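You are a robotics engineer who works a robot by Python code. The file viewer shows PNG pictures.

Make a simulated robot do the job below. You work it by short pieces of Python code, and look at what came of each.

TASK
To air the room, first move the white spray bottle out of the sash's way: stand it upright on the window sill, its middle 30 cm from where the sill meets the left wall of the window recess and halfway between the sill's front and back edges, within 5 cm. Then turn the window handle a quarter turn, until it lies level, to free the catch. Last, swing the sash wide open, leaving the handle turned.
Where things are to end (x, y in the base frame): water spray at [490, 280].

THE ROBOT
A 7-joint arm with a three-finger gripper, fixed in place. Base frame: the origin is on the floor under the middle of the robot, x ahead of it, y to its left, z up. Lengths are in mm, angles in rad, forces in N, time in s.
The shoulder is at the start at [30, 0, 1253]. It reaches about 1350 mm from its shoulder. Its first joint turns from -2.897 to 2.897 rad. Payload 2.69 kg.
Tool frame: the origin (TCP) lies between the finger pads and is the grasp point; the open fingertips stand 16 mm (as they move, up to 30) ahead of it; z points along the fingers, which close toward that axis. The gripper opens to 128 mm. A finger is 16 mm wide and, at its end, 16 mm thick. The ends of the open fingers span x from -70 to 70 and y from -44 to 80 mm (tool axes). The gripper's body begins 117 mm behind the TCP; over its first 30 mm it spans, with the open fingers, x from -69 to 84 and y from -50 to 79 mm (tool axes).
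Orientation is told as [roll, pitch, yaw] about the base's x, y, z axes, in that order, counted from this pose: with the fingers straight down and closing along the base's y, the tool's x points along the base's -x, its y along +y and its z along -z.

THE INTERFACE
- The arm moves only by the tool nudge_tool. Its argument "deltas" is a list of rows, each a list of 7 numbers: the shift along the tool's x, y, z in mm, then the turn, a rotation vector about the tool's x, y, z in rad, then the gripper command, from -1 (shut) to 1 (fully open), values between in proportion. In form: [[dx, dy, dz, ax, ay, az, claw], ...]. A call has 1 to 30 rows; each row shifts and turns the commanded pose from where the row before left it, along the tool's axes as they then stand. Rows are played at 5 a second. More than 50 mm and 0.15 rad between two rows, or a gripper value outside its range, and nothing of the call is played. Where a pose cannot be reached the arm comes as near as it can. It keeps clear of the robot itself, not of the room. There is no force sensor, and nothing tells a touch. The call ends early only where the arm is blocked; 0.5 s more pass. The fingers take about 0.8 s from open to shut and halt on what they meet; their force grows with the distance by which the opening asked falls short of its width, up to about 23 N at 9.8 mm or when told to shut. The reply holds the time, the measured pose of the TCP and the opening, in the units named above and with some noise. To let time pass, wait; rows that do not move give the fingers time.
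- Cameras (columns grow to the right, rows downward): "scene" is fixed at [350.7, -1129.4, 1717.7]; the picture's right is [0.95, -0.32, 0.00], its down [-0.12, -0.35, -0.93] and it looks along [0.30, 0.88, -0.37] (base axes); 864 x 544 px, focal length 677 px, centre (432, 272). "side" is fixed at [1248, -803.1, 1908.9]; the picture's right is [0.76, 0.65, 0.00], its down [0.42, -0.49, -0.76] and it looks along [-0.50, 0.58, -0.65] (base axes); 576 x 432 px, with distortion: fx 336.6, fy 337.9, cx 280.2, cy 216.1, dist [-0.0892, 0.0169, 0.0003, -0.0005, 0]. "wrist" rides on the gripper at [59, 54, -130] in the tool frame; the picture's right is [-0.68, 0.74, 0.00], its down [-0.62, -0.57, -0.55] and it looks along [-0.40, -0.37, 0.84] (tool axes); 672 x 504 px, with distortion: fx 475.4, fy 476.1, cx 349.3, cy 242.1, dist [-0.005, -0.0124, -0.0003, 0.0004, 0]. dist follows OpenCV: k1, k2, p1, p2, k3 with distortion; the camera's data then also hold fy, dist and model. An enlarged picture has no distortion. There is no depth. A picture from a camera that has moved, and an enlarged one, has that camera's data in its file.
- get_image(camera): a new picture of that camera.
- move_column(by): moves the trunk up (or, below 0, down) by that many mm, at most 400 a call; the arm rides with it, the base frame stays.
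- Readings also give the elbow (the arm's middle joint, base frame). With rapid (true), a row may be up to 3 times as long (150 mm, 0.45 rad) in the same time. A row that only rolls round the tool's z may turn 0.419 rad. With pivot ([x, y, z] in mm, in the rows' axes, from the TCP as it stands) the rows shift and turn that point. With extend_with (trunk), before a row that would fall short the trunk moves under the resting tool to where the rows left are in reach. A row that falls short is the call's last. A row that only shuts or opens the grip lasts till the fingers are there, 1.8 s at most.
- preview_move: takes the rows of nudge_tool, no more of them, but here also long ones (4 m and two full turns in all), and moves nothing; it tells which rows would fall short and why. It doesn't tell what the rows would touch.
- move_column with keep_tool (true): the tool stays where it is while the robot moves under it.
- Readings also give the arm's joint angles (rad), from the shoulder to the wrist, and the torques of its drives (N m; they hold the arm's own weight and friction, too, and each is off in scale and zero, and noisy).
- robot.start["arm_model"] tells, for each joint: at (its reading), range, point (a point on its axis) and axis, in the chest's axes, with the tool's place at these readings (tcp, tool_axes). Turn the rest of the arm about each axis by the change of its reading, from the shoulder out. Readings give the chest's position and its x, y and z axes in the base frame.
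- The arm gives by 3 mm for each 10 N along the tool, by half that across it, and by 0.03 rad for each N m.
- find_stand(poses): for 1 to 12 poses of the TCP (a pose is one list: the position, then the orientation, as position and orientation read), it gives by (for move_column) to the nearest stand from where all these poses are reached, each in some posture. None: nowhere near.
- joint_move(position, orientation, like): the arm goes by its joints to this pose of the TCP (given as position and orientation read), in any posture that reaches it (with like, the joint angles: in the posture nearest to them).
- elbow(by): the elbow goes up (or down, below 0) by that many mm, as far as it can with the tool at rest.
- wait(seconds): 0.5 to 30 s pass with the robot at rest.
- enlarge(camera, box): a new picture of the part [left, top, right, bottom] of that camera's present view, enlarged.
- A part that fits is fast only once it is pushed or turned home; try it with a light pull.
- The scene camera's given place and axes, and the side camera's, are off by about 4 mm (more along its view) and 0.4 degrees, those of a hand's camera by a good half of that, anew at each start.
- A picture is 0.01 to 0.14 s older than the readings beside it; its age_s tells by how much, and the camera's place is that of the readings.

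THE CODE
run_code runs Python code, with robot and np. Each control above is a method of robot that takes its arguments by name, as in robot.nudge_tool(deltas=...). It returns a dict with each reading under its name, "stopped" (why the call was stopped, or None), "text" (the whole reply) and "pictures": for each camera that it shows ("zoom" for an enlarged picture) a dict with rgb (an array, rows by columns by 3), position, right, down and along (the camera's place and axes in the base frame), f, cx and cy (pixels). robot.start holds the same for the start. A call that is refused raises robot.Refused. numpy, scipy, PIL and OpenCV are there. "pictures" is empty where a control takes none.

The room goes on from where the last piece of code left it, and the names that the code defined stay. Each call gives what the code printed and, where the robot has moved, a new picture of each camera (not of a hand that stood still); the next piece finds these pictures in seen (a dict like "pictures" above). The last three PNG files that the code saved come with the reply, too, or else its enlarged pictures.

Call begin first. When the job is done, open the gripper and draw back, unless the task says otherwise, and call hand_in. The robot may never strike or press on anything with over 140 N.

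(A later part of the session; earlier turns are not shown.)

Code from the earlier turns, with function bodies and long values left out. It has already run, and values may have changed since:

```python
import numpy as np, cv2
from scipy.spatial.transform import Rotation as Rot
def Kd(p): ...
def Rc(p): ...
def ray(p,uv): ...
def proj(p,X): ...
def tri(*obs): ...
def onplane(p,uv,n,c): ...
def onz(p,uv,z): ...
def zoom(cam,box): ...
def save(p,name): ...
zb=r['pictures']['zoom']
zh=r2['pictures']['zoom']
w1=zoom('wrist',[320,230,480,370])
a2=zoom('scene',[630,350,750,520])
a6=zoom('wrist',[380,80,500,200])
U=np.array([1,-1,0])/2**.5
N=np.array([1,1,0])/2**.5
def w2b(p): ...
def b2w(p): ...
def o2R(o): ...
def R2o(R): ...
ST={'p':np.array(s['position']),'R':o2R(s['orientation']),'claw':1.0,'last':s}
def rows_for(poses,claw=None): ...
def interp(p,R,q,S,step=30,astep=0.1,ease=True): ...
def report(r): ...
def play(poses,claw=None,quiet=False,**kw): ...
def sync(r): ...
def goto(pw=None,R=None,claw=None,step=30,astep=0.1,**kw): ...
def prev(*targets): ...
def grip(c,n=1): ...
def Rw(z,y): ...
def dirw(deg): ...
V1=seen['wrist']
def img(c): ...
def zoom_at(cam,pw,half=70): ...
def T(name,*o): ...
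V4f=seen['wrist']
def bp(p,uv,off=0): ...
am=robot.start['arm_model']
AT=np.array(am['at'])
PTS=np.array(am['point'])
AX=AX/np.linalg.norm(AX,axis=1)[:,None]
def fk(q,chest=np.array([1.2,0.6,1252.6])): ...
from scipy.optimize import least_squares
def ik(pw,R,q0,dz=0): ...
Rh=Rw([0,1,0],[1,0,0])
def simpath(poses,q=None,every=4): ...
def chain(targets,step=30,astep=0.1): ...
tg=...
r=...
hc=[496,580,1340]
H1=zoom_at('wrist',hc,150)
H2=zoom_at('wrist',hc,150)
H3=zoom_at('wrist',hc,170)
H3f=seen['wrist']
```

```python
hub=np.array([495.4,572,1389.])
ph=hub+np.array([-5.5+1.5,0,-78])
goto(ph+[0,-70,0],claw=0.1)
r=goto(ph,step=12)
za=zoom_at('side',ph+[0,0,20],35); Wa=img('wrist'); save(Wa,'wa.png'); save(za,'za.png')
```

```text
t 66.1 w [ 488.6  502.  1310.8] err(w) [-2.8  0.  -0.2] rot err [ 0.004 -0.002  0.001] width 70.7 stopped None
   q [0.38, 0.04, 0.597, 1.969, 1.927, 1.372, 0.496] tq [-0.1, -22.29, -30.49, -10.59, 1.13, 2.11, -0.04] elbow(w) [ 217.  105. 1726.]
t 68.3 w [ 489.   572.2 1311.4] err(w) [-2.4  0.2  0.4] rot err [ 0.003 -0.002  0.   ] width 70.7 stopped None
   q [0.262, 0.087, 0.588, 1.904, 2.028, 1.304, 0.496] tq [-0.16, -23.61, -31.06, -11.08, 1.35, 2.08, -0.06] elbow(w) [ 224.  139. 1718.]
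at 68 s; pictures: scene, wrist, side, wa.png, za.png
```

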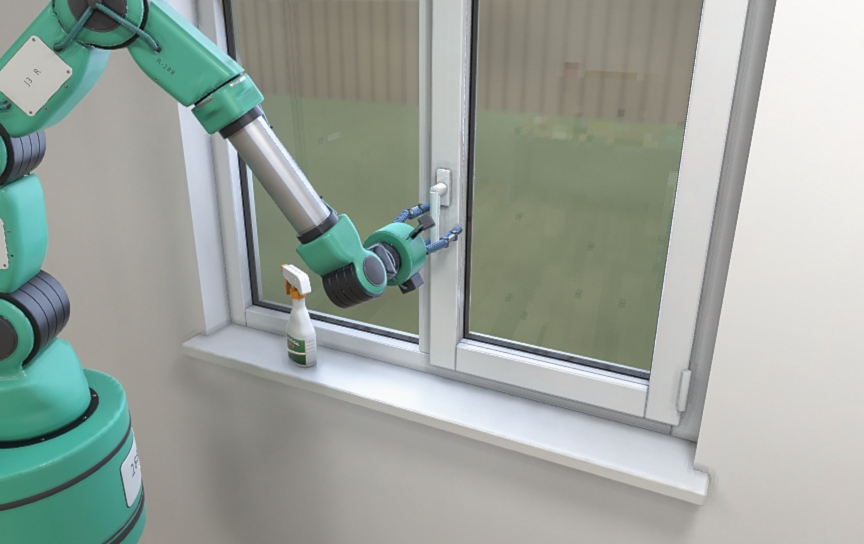

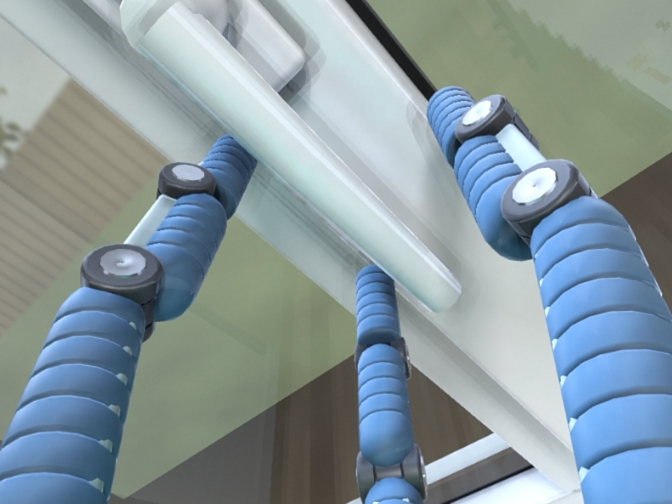

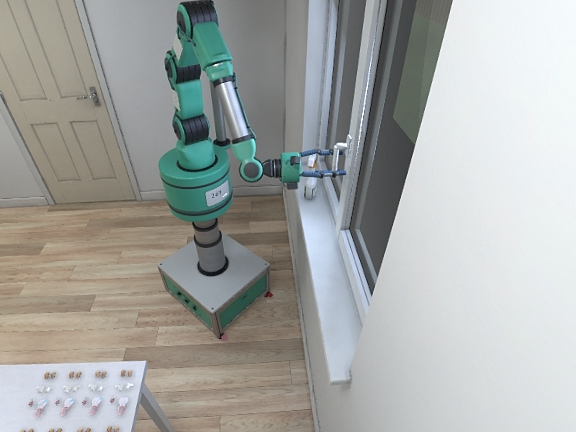

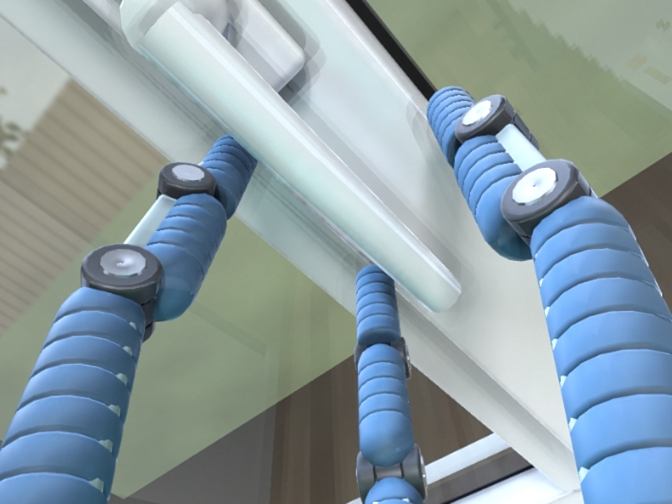

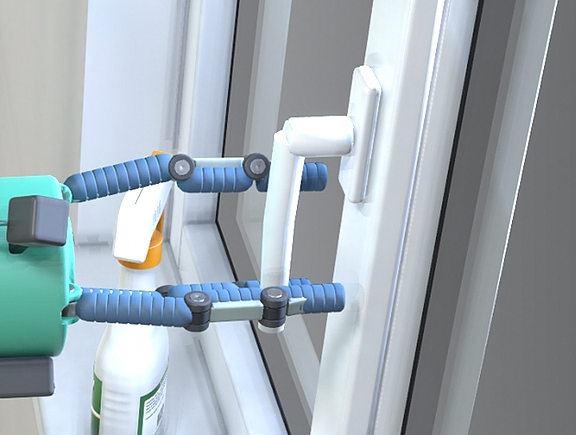

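```python
ph=ph+[0,-2,0]
goto(ph)
cl=[-0.2,-0.4,-0.5,-0.6,-0.7,-1,-1]
r=play([(ST['p'],ST['R'])]*len(cl),cl)
def Rn(deg): return Rot.from_rotvec(-N*np.radians(deg)).as_matrix()   # + : lever goes from down toward +u
def hpose(deg):
    M=Rn(deg);c=w2b(hub);return c+M@(w2b(ph)-c),M@Rh
print(b2w(hpose(90)[0]))
r=play([hpose(d) for d in (1.5,3,5,7,9,10)])
za=zoom_at('scene',hub,60)
```

```text
t 68.7 w [ 489.6  568.7 1311.4] err(w) [-1.8 -1.3  0.4] rot err [ 0.006 -0.004 -0.004] width 70.7 stopped None
   q [0.265, 0.086, 0.588, 1.906, 2.025, 1.306, 0.497] tq [0.05, -23.72, -30.91, -11.16, 1.29, 2.24, -0.08] elbow(w) [ 221.  133. 1718.]
t 71.7 w [ 488.8  568.4 1310.5] err(w) [-2.6 -1.6 -0.5] rot err [-0.     0.003  0.003] width 26.8 stopped None
   q [0.265, 0.086, 0.588, 1.908, 2.019, 1.304, 0.504] tq [1.78, -25.58, -34.89, -13.58, 3.01, 2.74, -0.01] elbow(w) [ 222.  132. 1723.]
[ 573.4  570.  1385. ]
t 73.4 w [ 495.   568.5 1310.5] err(w) [-10.   -1.5  -1. ] rot err [-0.004  0.037  0.009] width 27.5 stopped None
   q [0.274, 0.089, 0.599, 1.881, 2.002, 1.304, 0.379] tq [8.25, -23.31, -36.69, -18.09, 7.45, -1.48, -0.86] elbow(w) [ 227.  137. 1717.]
at 73 s; pictures: scene, wrist, side, 099_zoom.png
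```

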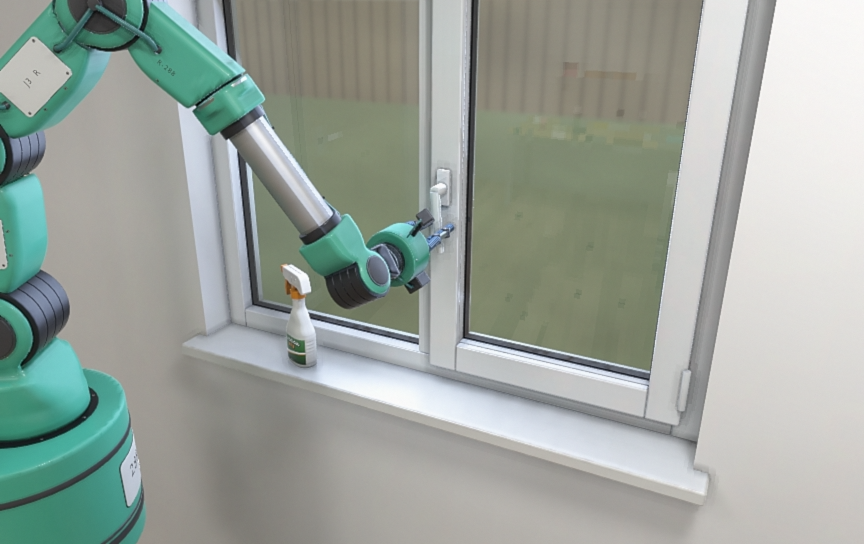

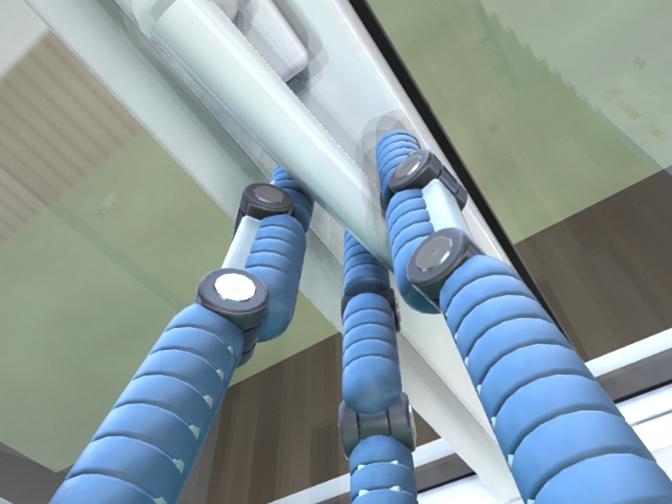

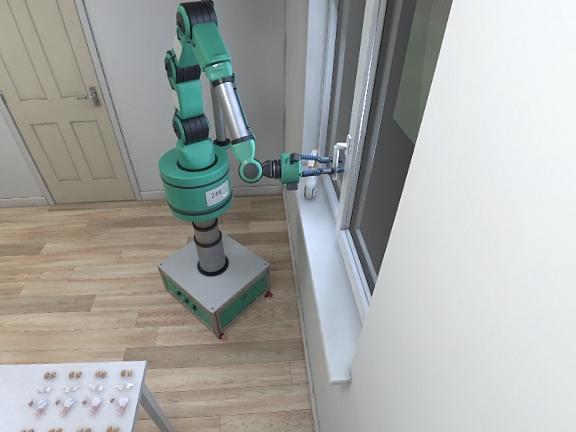

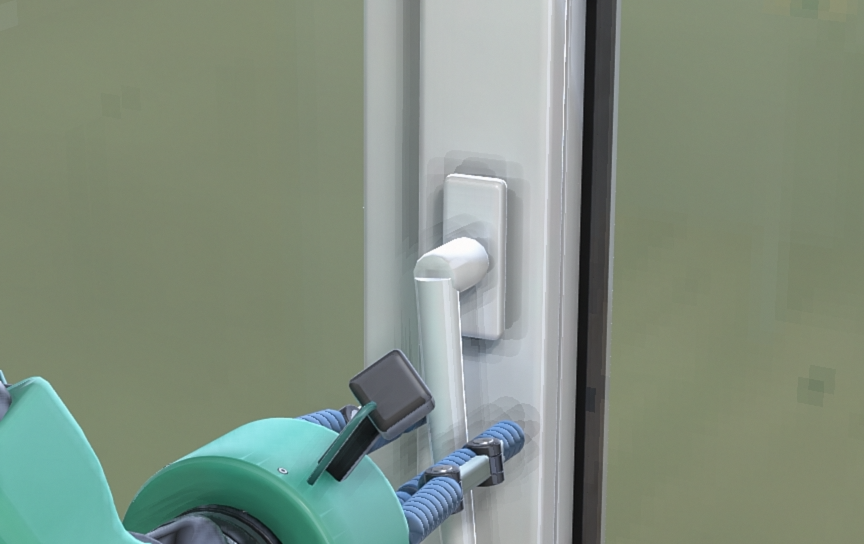

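```python
FREE=[([-0.332,-0.091,0.108,1.456,0.0,1.669,0.332],[0.06,-15.82,-25.37,-15.77,-0.11,0.01,-0.04]),
([-0.103,-0.178,0.131,1.552,0.002,1.635,0.103],[0.35,-12.4,-23.8,-16.01,-0.14,0.04,-0.06]),
([0.232,0.127,0.339,1.538,0.003,1.134,-2.222],[0,-26.1,-33.6,-15.3,-0.17,-0.02,-0.04]),
([0.234,0.374,0.278,1.271,0.002,1.22,-2.224],[-0.26,-33.31,-36.69,-15.49,-0.14,0.05,0.02]),
([0.283,0.599,0.201,1.019,0.003,1.325,-2.272],[-0.43,-38.83,-38.79,-15.75,-0.21,0.02,-0.02]),
([0.171,0.639,0.279,1.068,0.002,1.155,-2.133],[-0.03,-41.06,-40.4,-15.45,-0.09,-0.05,-0.02]),
([-0.515,-0.045,0.52,1.845,0.005,0.822,-1.445],[-0.07,-20.56,-30.68,-12.94,-0.15,0.1,0.01]),
([-0.515,-0.099,0.44,1.812,0.005,0.99,-1.443],[0.22,-18.47,-30.12,-14.59,0.02,0.13,-0.03]),
([0.501,-0.005,0.578,2.012,1.817,1.424,0.536],[-0.26,-20.59,-29.07,-10.8,1.51,2.03,-0.05]),
([0.38,-0.14,0.529,2.1,1.904,1.33,0.611],[0.03,-15.75,-27.75,-12.08,1.33,2.1,-0.03]),
([0.449,0.068,0.503,1.868,1.834,1.356,0.675],[0.21,-23.19,-31.39,-12.12,1.66,1.8,-0.01]),
([0.387,-0.021,0.536,1.979,1.899,1.335,0.606],[0.07,-20.28,-29.96,-12.11,1.39,2.1,-0.02]),
([0.38,0.04,0.597,1.969,1.927,1.372,0.496],[-0.1,-22.29,-30.49,-10.59,1.13,2.11,-0.04]),
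([0.262,0.087,0.588,1.904,2.028,1.304,0.496],[-0.1,-23.66,-31.0,-11.1,1.32,2.16,-0.06])]
def axes_pts(q):
    R=np.eye(3);t=np.zeros(3);A=[];P=[]
    for i in range(7):
        P.append(R@PTS[i]+t);A.append(R@AX[i])
        Ri=Rot.from_rotvec(AX[i]*(q[i]-AT[i])).as_matrix();t=t+R@(PTS[i]-Ri@PTS[i]);R=R@Ri
    return np.array(A),np.array(P)/1000,(R@np.array(am['tcp'])+t)/1000
def greg(q):
    A,P,tc=axes_pts(q);pts=[(1,P[2]),(2,P[3]),(3,P[4]),(4,P[5]),(6,tc)]
    Y=np.zeros((7,len(pts)))
    for k,(l,c) in enumerate(pts):
        for i in range(l+1): Y[i,k]=A[i]@np.cross(c-P[i],[0,0,9.81])
    return Y
Ys=np.array([greg(q) for q,_ in FREE]);Ts=np.array([t for _,t in FREE])
def res(x): return np.r_[((Ys@x[:5])*(1+x[5:12])+x[12:]-Ts).ravel(),x[5:12]*5,x[12:]*.5]
GX=least_squares(res,np.zeros(19)).x;print(GX,np.abs(res(GX)[:98]).max())
def wrench(r,show=True):
    q=np.array(r['joint angles']);t=(np.array(r['joint torques'])-GX[12:])/(1+GX[5:12])-greg(q)@GX[:5]
    A,P,tc=axes_pts(q);J=np.array([np.r_[np.cross(A[i],tc-P[i]),A[i]] for i in range(7)])
    w_=1/np.array([.25,.3,.3,.25,.12,.1,.04])
    x=np.linalg.lstsq(J*w_[:,None],t*w_,rcond=None)[0];F,M=b2w(x[:3]),b2w(x[3:])
    if show: print('   applied F(w)',F.round(1),'M',M.round(2))
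    return F,M
def hstate(r):
    p=b2w(r['position']);F,M=wrench(r);d=p-hub
    ang=np.degrees(np.arctan2(d[0],-d[2])-np.arctan2(-6.6,78.5))
    print('   handle angle ~%.1f radius %.1f torque %.2f'%(ang,np.hypot(d[0],d[2]),-(np.cross(d/1000,F)+M)[1]));return ang,F
hstate(r)
r=play([hpose(d) for d in (11.5,13,14)]);hstate(r)
```

```text
[ 2.386  1.972  1.816  2.115  0.894  0.    -0.155  0.16  -0.088  0.032
 -0.008  0.    -0.021  0.41  -0.807  0.317 -0.049  0.022 -0.027] 0.6073463893639826
   applied F(w) [16.   7.4 -0.9] M [ 0.31 -0.84 -2.99]
   handle angle ~4.5 radius 78.5 torque 2.10
t 74.3 w [ 500.8  569.9 1310.6] err(w) [-9.6 -0.1 -1.7] rot err [-0.005  0.038  0.007] width 27.5 stopped None
   q [0.279, 0.091, 0.604, 1.868, 1.995, 1.302, 0.316] tq [8.17, -24.95, -39.65, -19.68, 7.85, -0.94, -0.84] elbow(w) [ 228.  135. 1714.]
   applied F(w) [17.1  8.2  2. ] M [ 0.21 -0.82 -2.74]
   handle angle ~8.7 radius 78.6 torque 2.18
at 74 s; pictures: scene, wrist, side
```

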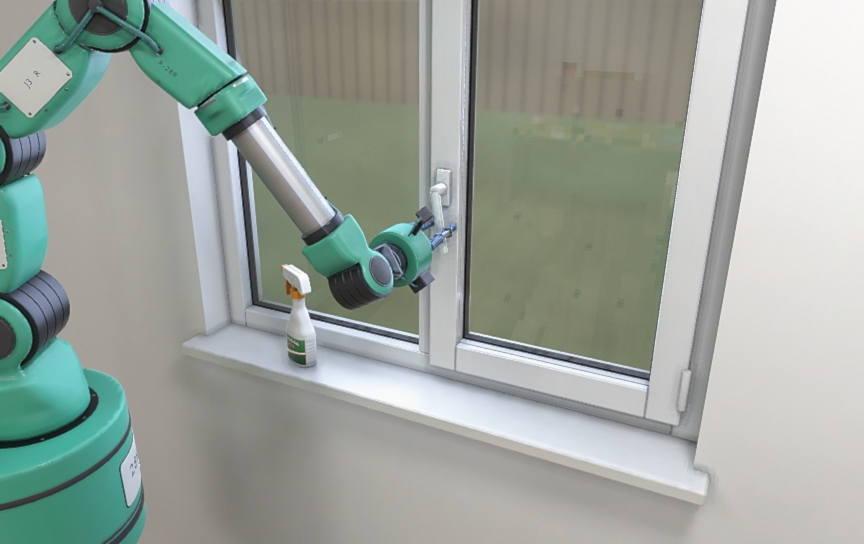

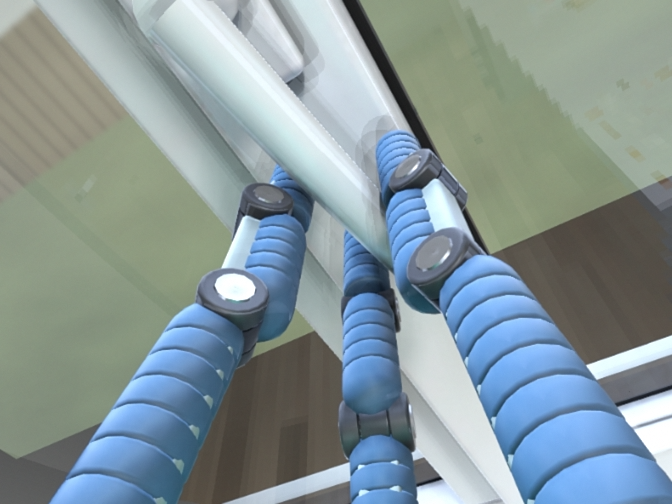

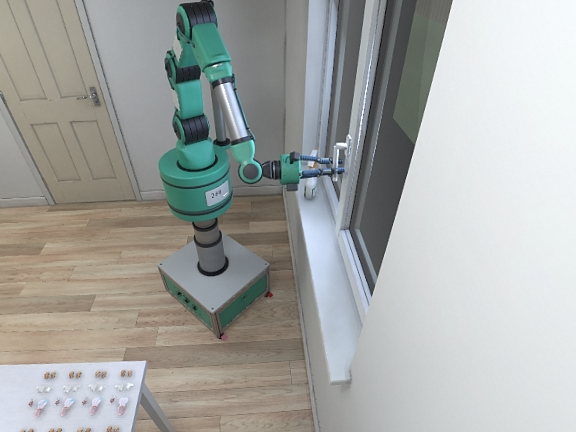

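```python
cur=14
for tgt in (30,50,70,85):
    n=int(np.ceil((tgt-cur)/3))
    r=play([hpose(d) for d in np.linspace(cur,tgt,n+1)[1:]]);ang,F=hstate(r);cur=tgt
    if r['stopped'] or np.linalg.norm(F)>40 or cur-ang>10: break
za=zoom_at('scene',hub+[50,0,0],60)
```

```text
t 75.9 w [ 520.9  569.4 1315.2] err(w) [-10.   -0.6  -4.3] rot err [-0.007  0.048  0.005] width 27.5 stopped None
   q [0.295, 0.094, 0.623, 1.815, 1.976, 1.295, 0.079] tq [6.33, -28.59, -44.04, -21.2, 8.26, 0.75, -0.94] elbow(w) [ 231.  135. 1709.]
   applied F(w) [14.   8.7  6.6] M [ 0.84 -0.92 -3.  ]
   handle angle ~23.9 radius 78.1 torque 2.13
t 77.7 w [ 545.   568.7 1330. ] err(w) [-7.5 -1.3 -5.8] rot err [-0.008  0.041  0.004] width 27.5 stopped None
   q [0.316, 0.087, 0.642, 1.751, 1.944, 1.286, -0.222] tq [6.22, -33.38, -48.87, -23.17, 9.09, 2.65, -0.81] elbow(w) [ 235.  131. 1705.]
   applied F(w) [10.9  5.5 13. ] M [ 1.47 -0.79 -3.17]
   handle angle ~44.9 radius 77.1 torque 2.08
t 79.4 w [ 560.3  569.8 1348.8] err(w) [-7.  -0.2 -9.8] rot err [-0.01   0.045  0.003] width 27.5 stopped None
   q [0.326, 0.066, 0.66, 1.698, 1.92, 1.269, -0.511] tq [3.98, -36.18, -52.08, -24.34, 8.51, 4.67, -0.84] elbow(w) [ 231.  126. 1706.]
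   applied F(w) [ 7.2  3.8 16.6] M [ 2.09 -0.82 -2.1 ]
   handle angle ~63.0 radius 76.4 torque 2.19
t 80.8 w [ 568.9  570.  1370.4] err(w) [-3.9 -0.  -7.8] rot err [-0.014  0.035 -0.002] width 27.5 stopped None
   q [0.332, 0.038, 0.672, 1.665, 1.901, 1.253, -0.737] tq [1.21, -41.59, -58.07, -26.38, 8.85, 7.74, -0.54] elbow(w) [ 223.  120. 1707.]
   applied F(w) [ 0.2  1.2 24.9] M [ 2.51 -0.53 -1.82]
   handle angle ~80.6 radius 75.8 torque 2.36
at 81 s; pictures: scene, wrist, side, 108_zoom.png
```

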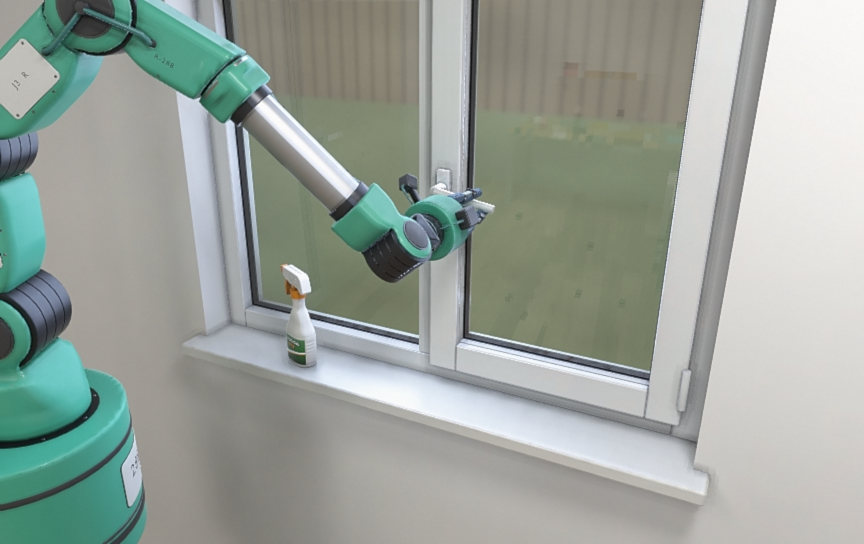

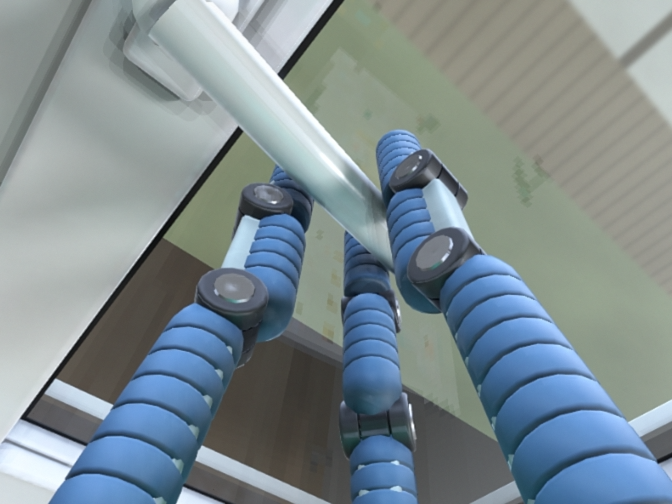

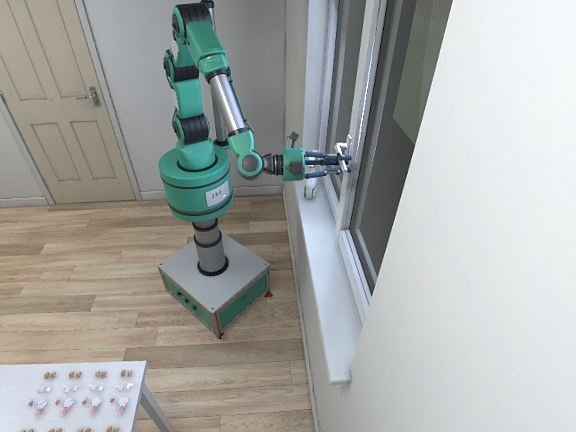

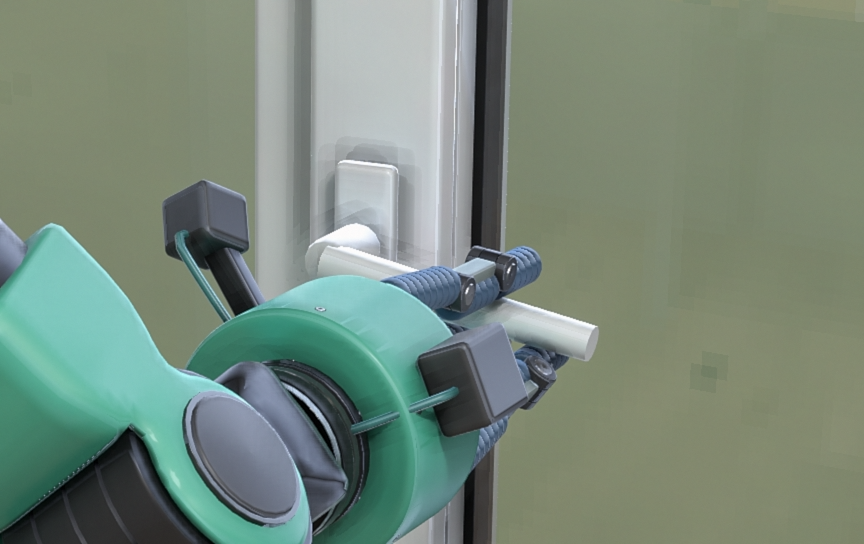

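```python
def hang(p,uv0,uv1,b0=570,b1=575):
    A=b2w(onplane(p,uv0,N,b0));B=b2w(onplane(p,uv1,N,b1));d=B-A;print(A.round(1),B.round(1),'angle',np.degrees(np.arctan2(d[0],-d[2])).round(1))
hang(za,(328,263),(593,343))
hang(zh,(410,198),(413,435))
for tg_ in ((87,89,91),(92.5,94)):
    r=play([hpose(d) for d in tg_]);ang,F=hstate(r)
za=zoom_at('scene',hub+[50,0,0],60)
```

```text
[ 499.  570. 1387.] [ 616.3  575.  1366.3] angle 80.0
[ 497.5  570.  1388.9] [ 496.9  575.  1264.5] angle -0.3
t 81.9 w [ 569.6  569.6 1380.3] err(w) [-3.8 -0.4 -6.1] rot err [-0.009  0.03  -0.001] width 27.2 stopped None
   q [0.332, 0.026, 0.679, 1.655, 1.899, 1.25, -0.827] tq [0.25, -42.21, -59.4, -26.82, 8.72, 7.94, -0.47] elbow(w) [ 220.  120. 1710.]
   applied F(w) [-1.   1.7 26.4] M [ 2.16 -0.45 -1.74]
   handle angle ~88.1 radius 74.8 torque 2.40
t 82.7 w [ 571.8  569.9 1382.2] err(w) [-1.7 -0.1 -8.3] rot err [-0.01   0.049 -0.001] width 26.7 stopped None
   q [0.332, 0.019, 0.681, 1.653, 1.897, 1.246, -0.855] tq [-0.28, -46.67, -67.02, -30.67, 10.24, 10.16, -0.94] elbow(w) [ 219.  116. 1713.]
   applied F(w) [-1.1  2.  33.2] M [ 3.06 -0.93 -1.44]
   handle angle ~89.7 radius 76.7 torque 3.46
at 83 s; pictures: scene, wrist, side, 113_zoom.png
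```

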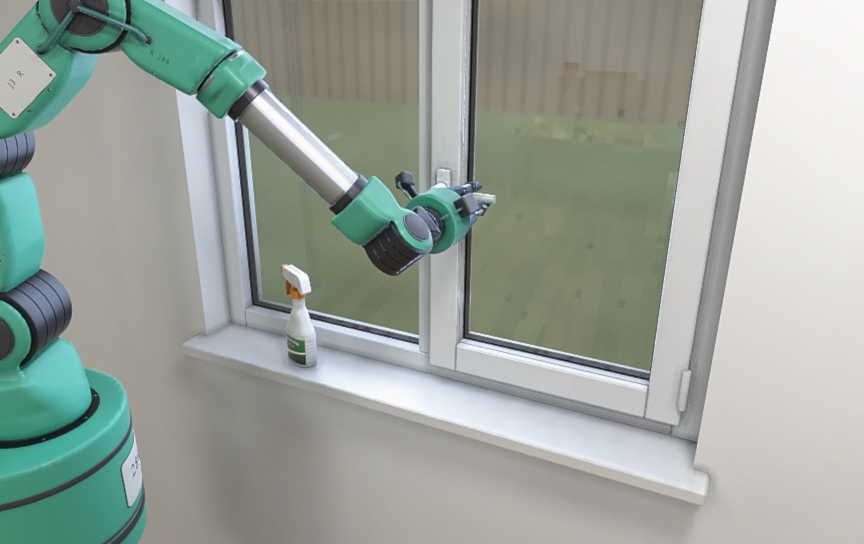

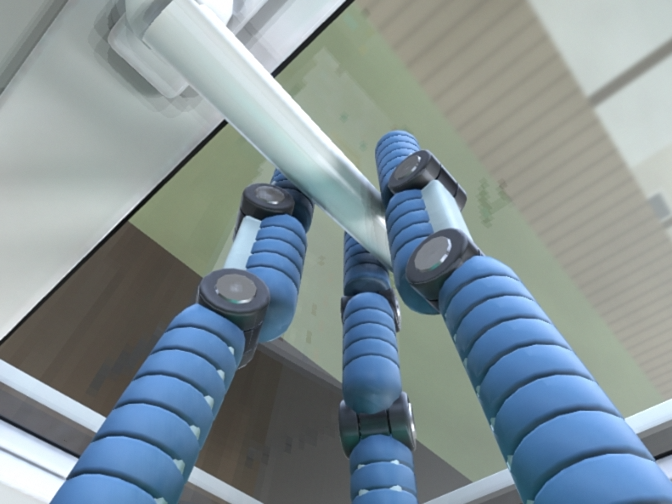

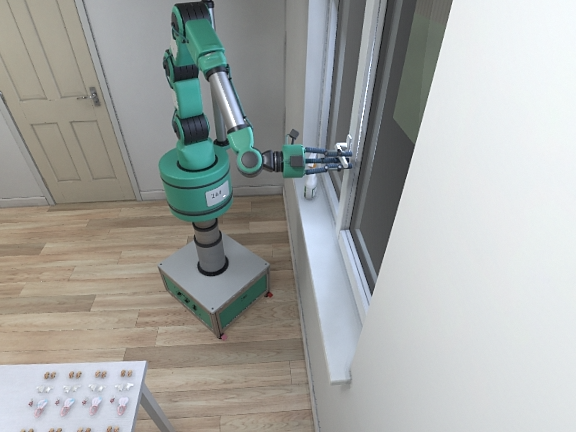

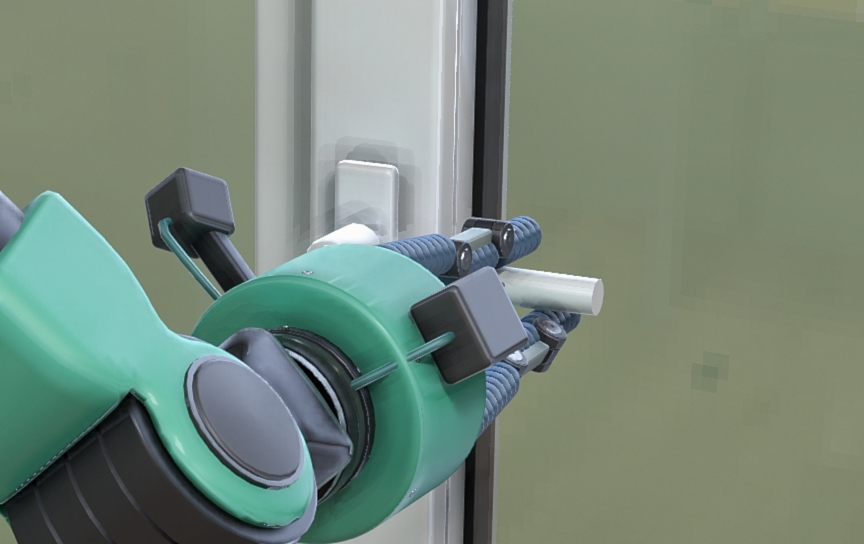

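```python
hang(za,(328,263),(598,297))
for nm,uv,b in (('hinge top',(422,68),612),('hinge bot',(403,190),612),('sash BR',(397,240),616)):
    print(nm,b2w(onplane(a2,uv,N,b)).round(1))
print('sash BL by scene',b2w(onplane(zb,(65,236),N,616)).round(1))
T('hinge',(a2,(422,68)),(V4f,(5,14)))
r=play([hpose(d) for d in (92,90)]);hstate(r)
```

```text
[ 499.  570. 1387.] [ 617.7  575.  1385.7] angle 89.4
hinge top [ 984.5  612.  1102. ]
hinge bot [ 984.7  612.  1021.6]
sash BR [985.5 616.  985.4]
sash BL by scene [465.7 616.  986.3]
hinge [ 966.8  592.5 1094.9] [24. 24.]
t 83.3 w [ 571.8  569.9 1382.3] err(w) [-1.6 -0.1 -2.7] rot err [-0.006 -0.002 -0.002] width 26.7 stopped None
   q [0.332, 0.023, 0.679, 1.653, 1.902, 1.251, -0.84] tq [0.2, -39.65, -56.59, -25.32, 8.53, 7.44, 0.07] elbow(w) [ 215.  118. 1713.]
   applied F(w) [-0.1  2.2 23.1] M [ 2.47  0.09 -1.5 ]
   handle angle ~89.8 radius 76.7 torque 1.67
at 83 s; pictures: scene, wrist, side
```

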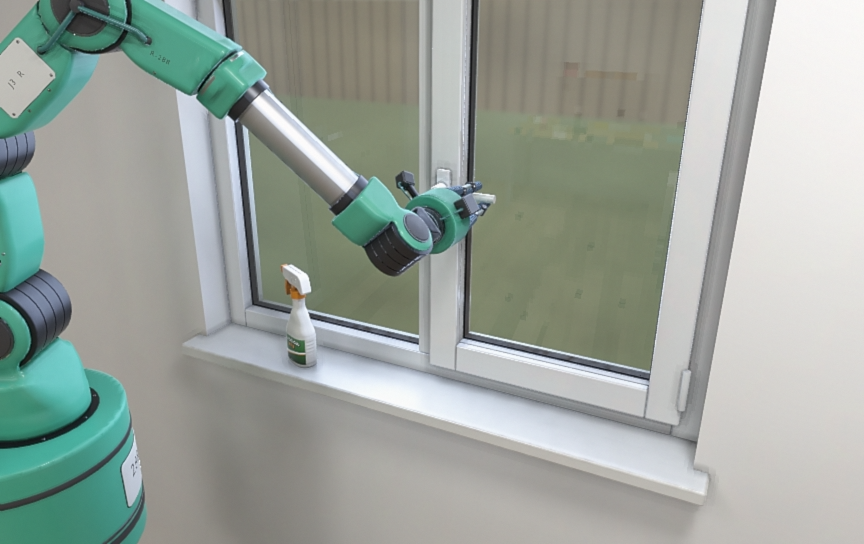

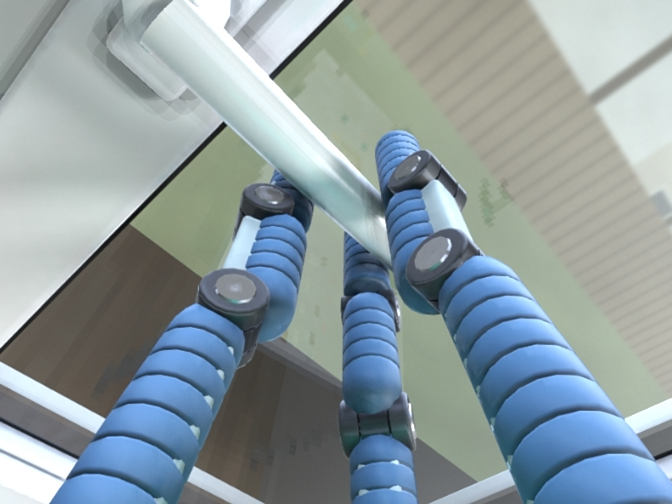

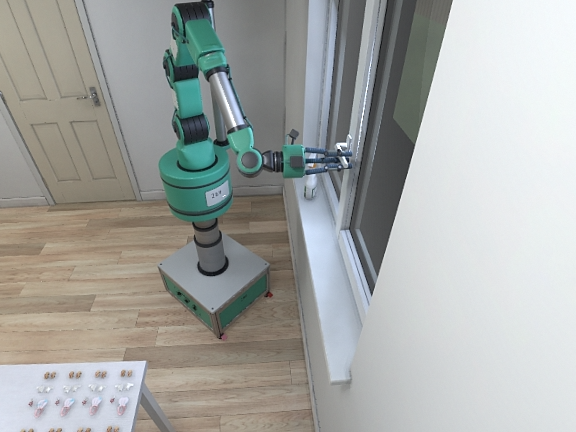

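```python
hinge=np.array([983,612,0.])
p90,R90=hpose(90); p90=p90+[0,0,-2.5]
def Rz(deg): return Rot.from_rotvec([0,0,np.radians(deg)]).as_matrix()
def spose(deg):
    c=w2b(hinge);return c+Rz(deg)@(p90-c),Rz(deg)@R90
def sstate(r):
    F,M=wrench(r);d=b2w(r['position'])-hinge;d0=np.array([571.8,569.9,0])-hinge
    ang=np.degrees(np.arctan2(np.cross(d0,d)[2],d0[:2]@d[:2]));e=d[:2]/np.linalg.norm(d[:2])
    print('   sash ~%.1f radius %.1f (%.1f) Ftan %.1f Frad %.1f'%(ang,np.linalg.norm(d[:2]),np.linalg.norm(d0[:2]),-F[0]*e[1]+F[1]*e[0],F[:2]@e));return ang,F
r=play([spose(0)]);sstate(r)
r=play([spose(d) for d in (0.3,0.7,1.1,1.5)]);ang,F=sstate(r)
if np.linalg.norm(F[:2])<30:
    r=play([spose(d) for d in (2,2.5,3)]);ang,F=sstate(r)
simpath([spose(d) for d in np.arange(3,60,2.5)],every=2)
```

```text
t 83.6 w [ 571.8  569.9 1382.3] err(w) [-1.6 -0.1 -0.2] rot err [-0.005  0.    -0.002] width 26.7 stopped None
   q [0.332, 0.024, 0.681, 1.651, 1.902, 1.251, -0.84] tq [0.29, -36.14, -51.51, -22.72, 7.64, 6.03, -0.02] elbow(w) [ 219.  119. 1714.]
   applied F(w) [-0.1  2.6 17.1] M [ 2.5 -0.  -1.8]
   sash ~0.0 radius 413.3 (413.3) Ftan -2.6 Frad -0.2
t 84.8 w [ 572.4  558.4 1382.9] err(w) [-2.2 -0.9  0.4] rot err [-0.007 -0.001 -0.001] width 26.7 stopped None
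   q [0.354, 0.031, 0.677, 1.646, 1.862, 1.285, -0.826] tq [0.83, -35.96, -50.92, -22.09, 7.23, 5.88, -0.01] elbow(w) [ 223.  115. 1711.]
   applied F(w) [ 0.3  1.1 17.2] M [ 2.03  0.07 -1.31]
   sash ~1.6 radius 414.1 (413.3) Ftan -1.0 Frad -0.4
t 85.7 w [ 573.5  547.7 1382.4] err(w) [-2.6 -1.  -0.1] rot err [-0.005 -0.     0.002] width 26.7 stopped None
   q [0.375, 0.04, 0.674, 1.637, 1.824, 1.316, -0.812] tq [0.78, -36.66, -51.76, -22.47, 7.87, 5.75, 0.02] elbow(w) [ 228.  112. 1709.]
   applied F(w) [ 0.5  1.9 18.6] M [ 1.97  0.15 -1.6 ]
   sash ~3.1 radius 414.5 (413.3) Ftan -1.8 Frad -0.8
0 [ 0.38  0.04  0.68  1.63  1.83  1.32 -0.81] 0.0 elb [ 231.  113. 1709.] wr [ 591.  269. 1382.]
2 [ 0.44  0.08  0.66  1.6   1.71  1.43 -0.78] 0.0 elb [ 248.  103. 1704.] wr [ 622.  236. 1382.]
4 [ 0.5   0.12  0.65  1.55  1.61  1.53 -0.75] 0.0 elb [ 269.   94. 1696.] wr [ 656.  206. 1382.]
6 [ 0.56  0.18  0.63  1.49  1.51  1.63 -0.73] 0.0 elb [ 293.   86. 1686.] wr [ 693.  179. 1382.]
8 [ 0.6   0.24  0.6   1.42  1.43  1.74 -0.7 ] 0.0 elb [ 319.   78. 1673.] wr [ 732.  156. 1382.]
10 [ 0.64  0.32  0.58  1.33  1.36  1.84 -0.68] 0.0 elb [ 346.   71. 1656.] wr [ 772.  135. 1382.]
12 [ 0.66  0.4   0.54  1.24  1.3   1.94 -0.66] 0.0 elb [ 375.   65. 1637.] wr [ 815.  119. 1382.]
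14 [ 0.69  0.77 -0.1   1.52  1.22  2.01 -0.7 ] 4.4 elb [ 417.   62. 1643.] wr [ 855.  105. 1384.]
16 [ 0.71  0.82 -0.16  1.49  1.18  2.01 -0.69] 36.1 elb [ 426.   54. 1634.] wr [ 875.   90. 1394.]
18 [ 0.72  0.85 -0.16  1.42  1.14  2.01 -0.68] 68.1 elb [ 437.   48. 1624.] wr [ 896.   77. 1402.]
20 [ 0.74  0.88 -0.16  1.35  1.1   2.01 -0.67] 100.3 elb [ 448.   43. 1611.] wr [ 916.   65. 1409.]
22 [ 0.75  0.91 -0.16  1.28  1.07  2.01 -0.67] 132.7 elb [ 459.   39. 1597.] wr [ 936.   56. 1415.]
at 86 s; pictures: scene, wrist, side
```

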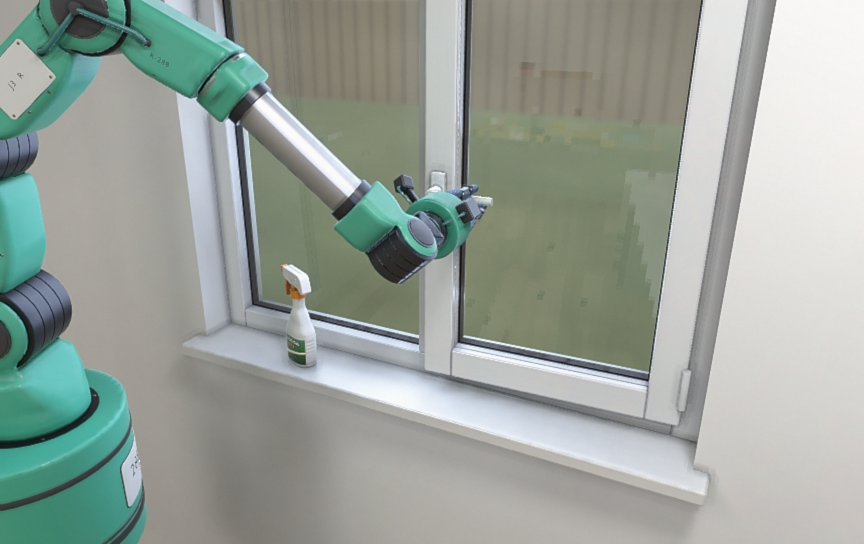

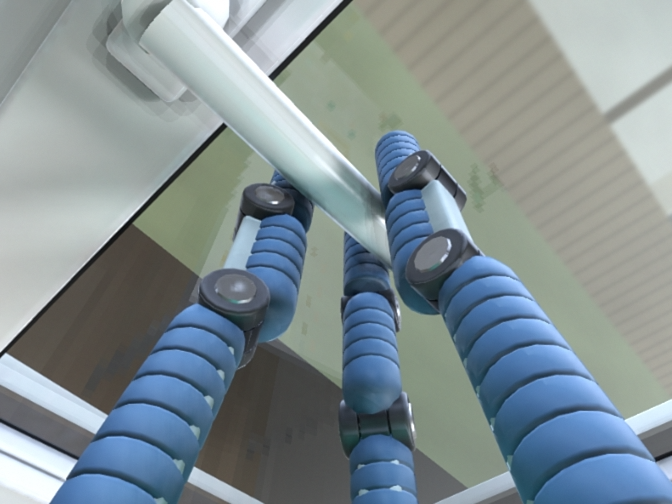

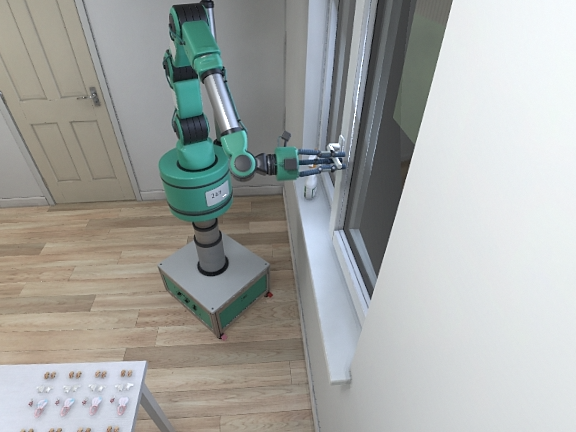

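```python
p90=p90+[0,0,-1.5]
cur=3
for tgt in (12,21,30):
    ds=list(np.linspace(cur,tgt,8)[1:]); 
    r=play([spose(d) for d in ds]);ang,F=sstate(r);cur=tgt
    if r['stopped'] or np.linalg.norm(F[:2])>30: break
```

```text
t 87.4 w [ 588.7  485.4 1382.6] err(w) [-2.3 -0.4  1.6] rot err [-0.001  0.001  0.007] width 26.4 stopped None
   q [0.49, 0.112, 0.649, 1.562, 1.625, 1.511, -0.754] tq [-0.44, -29.69, -38.29, -14.37, 3.3, 3.25, -0.03] elbow(w) [ 262.   98. 1698.]
   applied F(w) [-1.8 -0.1  4.4] M [ 0.89  0.19 -0.35]
   sash ~12.0 radius 414.1 (413.3) Ftan -0.4 Frad 1.7
t 89.2 w [ 615.   425.6 1382.4] err(w) [-0.7 -0.4  1.4] rot err [-0.004 -0.001  0.007] width 26.4 stopped None
   q [0.583, 0.215, 0.614, 1.445, 1.457, 1.698, -0.71] tq [-0.05, -33.17, -38.42, -12.96, 2.28, 3.27, -0.05] elbow(w) [ 307.   80. 1679.]
   applied F(w) [-6.2 -2.7  5.1] M [-0.02 -0.03 -0.9 ]
   sash ~21.0 radius 412.5 (413.3) Ftan -0.4 Frad 6.8
t 91.0 w [ 648.6  370.6 1381.8] err(w) [-0.6 -0.2  0.8] rot err [-0.003 -0.001  0.004] width 26.4 stopped None
   q [0.648, 0.346, 0.562, 1.297, 1.33, 1.88, -0.672] tq [-0.15, -36.24, -39.1, -13.72, 2.36, 3.25, -0.01] elbow(w) [ 357.   65. 1648.]
   applied F(w) [-3.8 -1.7  4.9] M [ 0.1   0.08 -0.15]
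   sash ~30.0 radius 412.4 (413.3) Ftan -0.9 Frad 4.1
at 91 s; pictures: scene, wrist, side
```

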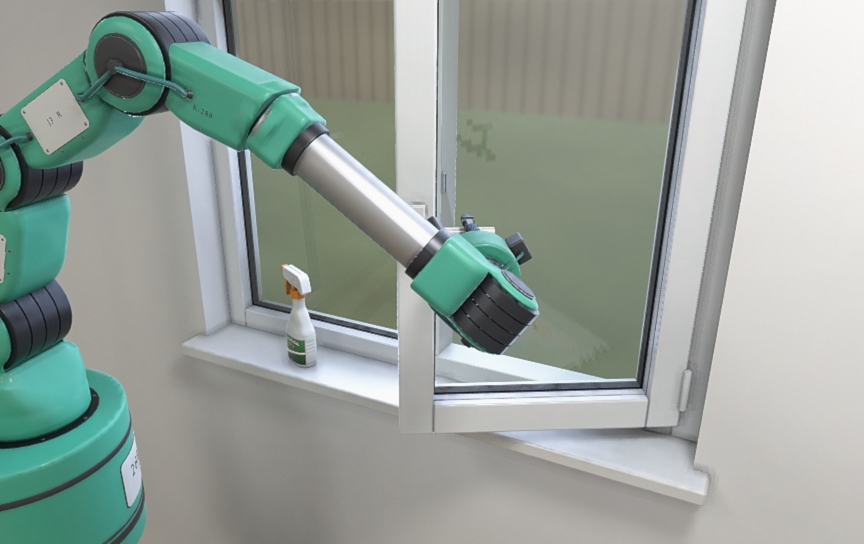

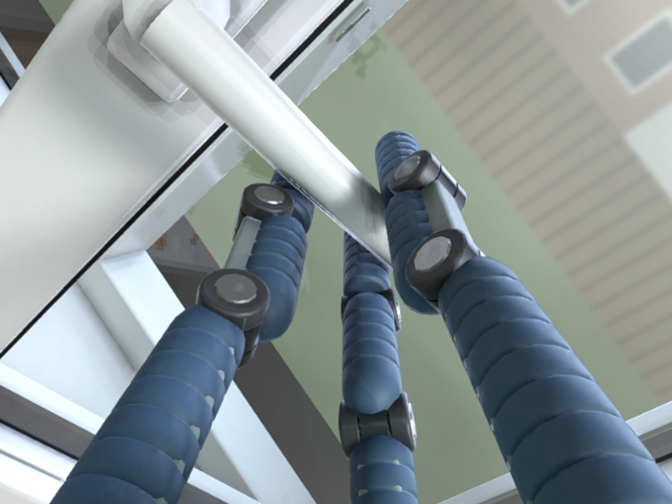

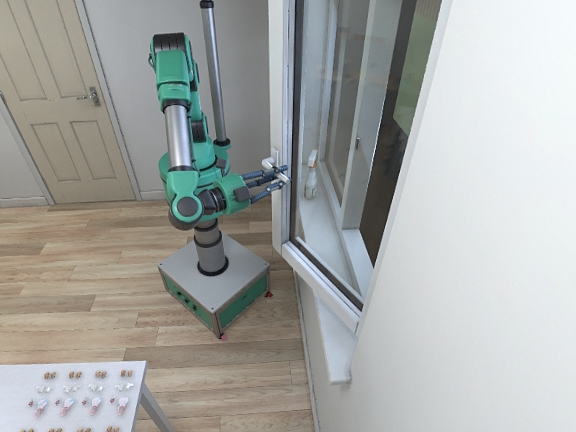

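```python
cl=[-0.7,-0.6,-0.5,-0.35,-0.15,0,0]
r=play([(ST['p'],ST['R'])]*len(cl),cl);wrench(r)
pr=b2w(ST['p']-55*ST['R'][:,2])
R2_=Rz(10)@R90
tg=[(pr,ST['R']),([660,220,1382],R2_)]
simpath(chain(tg,15,0.08))
rr=prev(*tg)
if 'every row is in reach' in rr['text']:
    r=play(chain(tg,15,0.08));wrench(r)
```

```text
t 93.3 w [ 647.   370.5 1382. ] err(w) [-2.3 -0.3  1. ] rot err [-0.003 -0.001  0.004] width 64.6 stopped None
   q [0.648, 0.344, 0.565, 1.299, 1.328, 1.88, -0.675] tq [-0.09, -33.12, -37.25, -13.23, 2.06, 1.56, -0.04] elbow(w) [ 357.   65. 1648.]
   applied F(w) [0.1 0.3 0.4] M [ 0.06  0.02 -0.07]
0 [ 0.65  0.35  0.56  1.29  1.33  1.88 -0.67] 0.0 elb [ 359.   67. 1647.] wr [ 791.  125. 1381.]
4 [ 0.7   0.38  0.55  1.25  1.31  1.92 -0.66] 0.0 elb [ 372.   52. 1639.] wr [ 811.   90. 1381.]
8 [ 0.73  0.37  0.56  1.28  1.31  1.92 -0.67] 0.0 elb [ 367.   40. 1643.] wr [ 804.   63. 1381.]
12 [ 0.83  0.25  0.6   1.4   1.35  1.84 -0.72] 0.0 elb [ 328.    9. 1669.] wr [ 750.   -9. 1382.]
16 [ 0.9   0.18  0.63  1.48  1.38  1.79 -0.74] 0.0 elb [ 299.   -9. 1684.] wr [ 709.  -56. 1382.]
every row is in reach
t 97.1 w [ 657.7  219.4 1382.2] err(w) [-2.3 -0.6  0.2] rot err [0.001 0.001 0.005] width 64.6 stopped None
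   q [0.899, 0.178, 0.628, 1.487, 1.375, 1.789, -0.744] tq [-0.54, -28.51, -36.03, -12.91, 1.87, 1.76, 0.02] elbow(w) [ 298.  -12. 1684.]
   applied F(w) [0.7 0.7 0.9] M [-0.13  0.03  0.22]
at 97 s; pictures: scene, wrist, side
```

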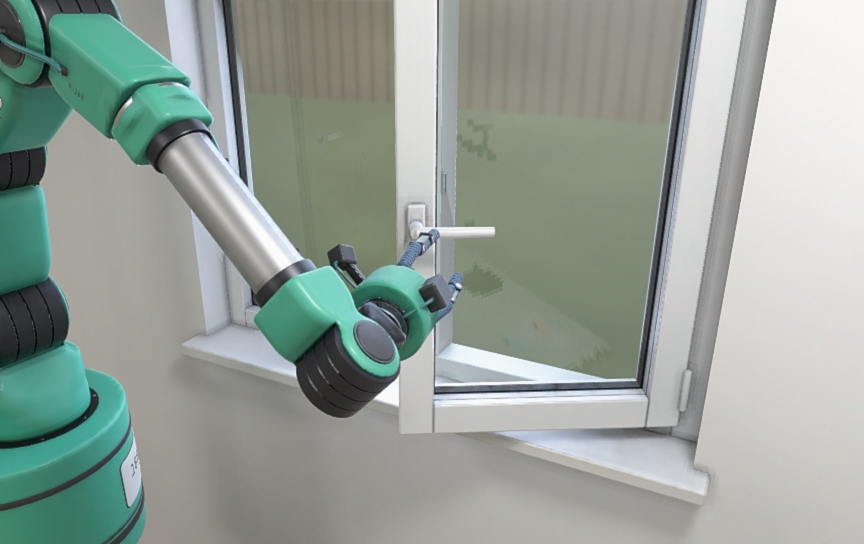

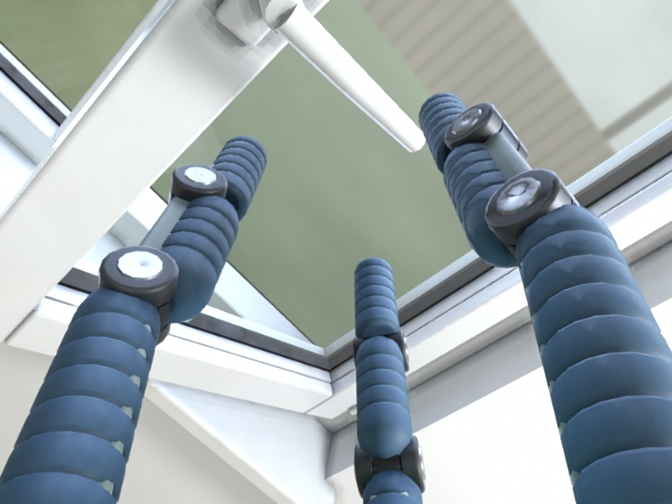

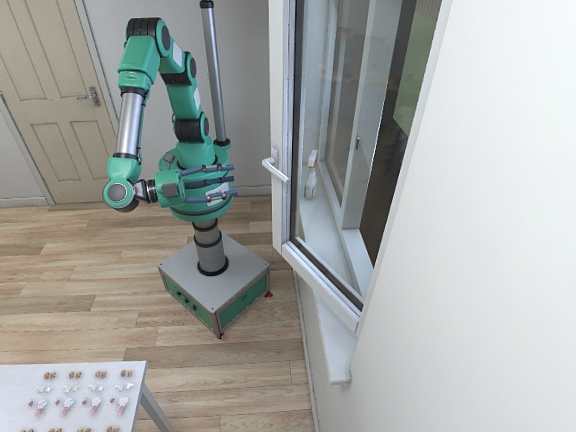

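```python
def Rpush(psi,pitch):
    z=dirw(psi)*np.cos(np.radians(pitch))-np.array([0,0,1])*np.sin(np.radians(pitch))
    y=dirw(psi)*np.sin(np.radians(pitch))+np.array([0,0,1])*np.cos(np.radians(pitch))
    return Rw(z,y)
tg=[([560,100,1330],Rpush(70,80)),([360,250,1330],Rpush(30,80)),([400,420,1340],Rpush(-10,50))]
q_=simpath(chain(tg,30,0.1),every=4)
def stile(th,rad=470,off=80):
    M=Rot.from_rotvec([0,0,np.radians(th)]).as_matrix()
    return hinge+M@np.array([-rad,off,0])+[0,0,1340]
print(stile(30),stile(90))
simpath([(w2b(stile(t)),Rpush(-15+ (t-30)*0.25,45)) for t in np.arange(30,101,2.5)],q_,every=4)
rr=prev(*tg)
```

```text
0 [ 0.9   0.17  0.63  1.49  1.36  1.77 -0.73] 0.0 elb [ 294.  -10. 1688.] wr [ 704.  -58. 1388.]
4 [ 0.93  0.03  0.6   1.58  1.16  1.54 -0.59] 0.0 elb [ 224.   -8. 1728.] wr [ 656.  -73. 1463.]
8 [ 0.92 -0.11  0.56  1.66  0.91  1.32 -0.37] 0.0 elb [ 153.    5. 1757.] wr [ 608.  -55. 1535.]
12 [ 0.84 -0.2   0.52  1.72  0.58  1.15 -0.06] 0.0 elb [  96.   18. 1773.] wr [ 570.   -9. 1586.]
16 [ 0.73 -0.25  0.49  1.76  0.21  1.07  0.3 ] 0.0 elb [  65.   24. 1779.] wr [ 545.   49. 1605.]
20 [ 0.65 -0.33  0.5   1.84  0.16  1.04  0.54] 0.0 elb [  22.   22. 1780.] wr [ 498.   87. 1606.]
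24 [ 0.45 -0.47  0.49  1.98  0.09  0.99  1.06] 0.0 elb [ -49.   -2. 1776.] wr [ 406.  155. 1606.]
28 [ 0.21 -0.56  0.48  2.06 -0.01  0.99  1.61] 0.0 elb [ -81.  -45. 1767.] wr [ 324.  220. 1606.]
32 [ 0.06 -0.57  0.5   2.05 -0.15  0.91  1.98] 0.0 elb [ -69.  -57. 1766.] wr [ 294.  262. 1601.]
36 [-0.17 -0.52  0.58  1.97 -0.52  0.88  2.7 ] 0.0 elb [ -22.  -40. 1766.] wr [ 252.  350. 1583.]
40 [-0.33 -1.04  1.66  1.11 -0.68  1.27  3.  ] 1.5 elb [   3.  -16. 1593.] wr [ 225.  443. 1558.]
41 [-0.33 -1.03  1.66  1.09 -0.68  1.27  3.  ] 8.9 elb [   6.  -10. 1594.] wr [ 229.  448. 1560.]
[ 535.968  446.282 1340.   ] [ 903.  142. 1340.]
0 [-0.18 -0.72  1.66  0.81 -0.78  1.2   3.  ] 7.4 elb [  60.   77. 1589.] wr [ 349.  496. 1543.]
4 [-0.05 -0.85  1.66  0.97 -0.78  1.06  2.91] 0.0 elb [  37.   39. 1595.] wr [ 378.  414. 1538.]
8 [ 0.12 -0.9   1.65  1.03 -0.72  0.92  2.73] 0.0 elb [  25.   25. 1597.] wr [ 425.  338. 1538.]
12 [ 0.29 -0.85  1.62  1.02 -0.63  0.78  2.52] 0.0 elb [  37.   30. 1603.] wr [ 482.  271. 1538.]
16 [ 0.44 -0.71  1.57  0.95 -0.51  0.67  2.3 ] 0.0 elb [  75.   42. 1611.] wr [ 550.  215. 1538.]
20 [ 0.54 -0.52  1.48  0.84 -0.36  0.6   2.08] 0.0 elb [ 135.   50. 1615.] wr [ 625.  172. 1538.]
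24 [ 0.61 -0.28  1.37  0.71 -0.23  0.58  1.88] 0.0 elb [ 207.   55. 1608.] wr [ 705.  142. 1538.]
28 [ 0.65 -0.03  1.23  0.56 -0.11  0.6   1.73] 0.0 elb [ 284.   58. 1588.] wr [ 788.  127. 1538.]
would fall short: row 3 (row 3: joint 3, 7 at its end (1 is at the shoulder); short by 4.0 mm and 0.017 rad; another posture of the arm reaches the last pose; with extend_with the robot looks for a place from which the rows are in reach)
at 97 s; pictures: scene, wrist, side
```

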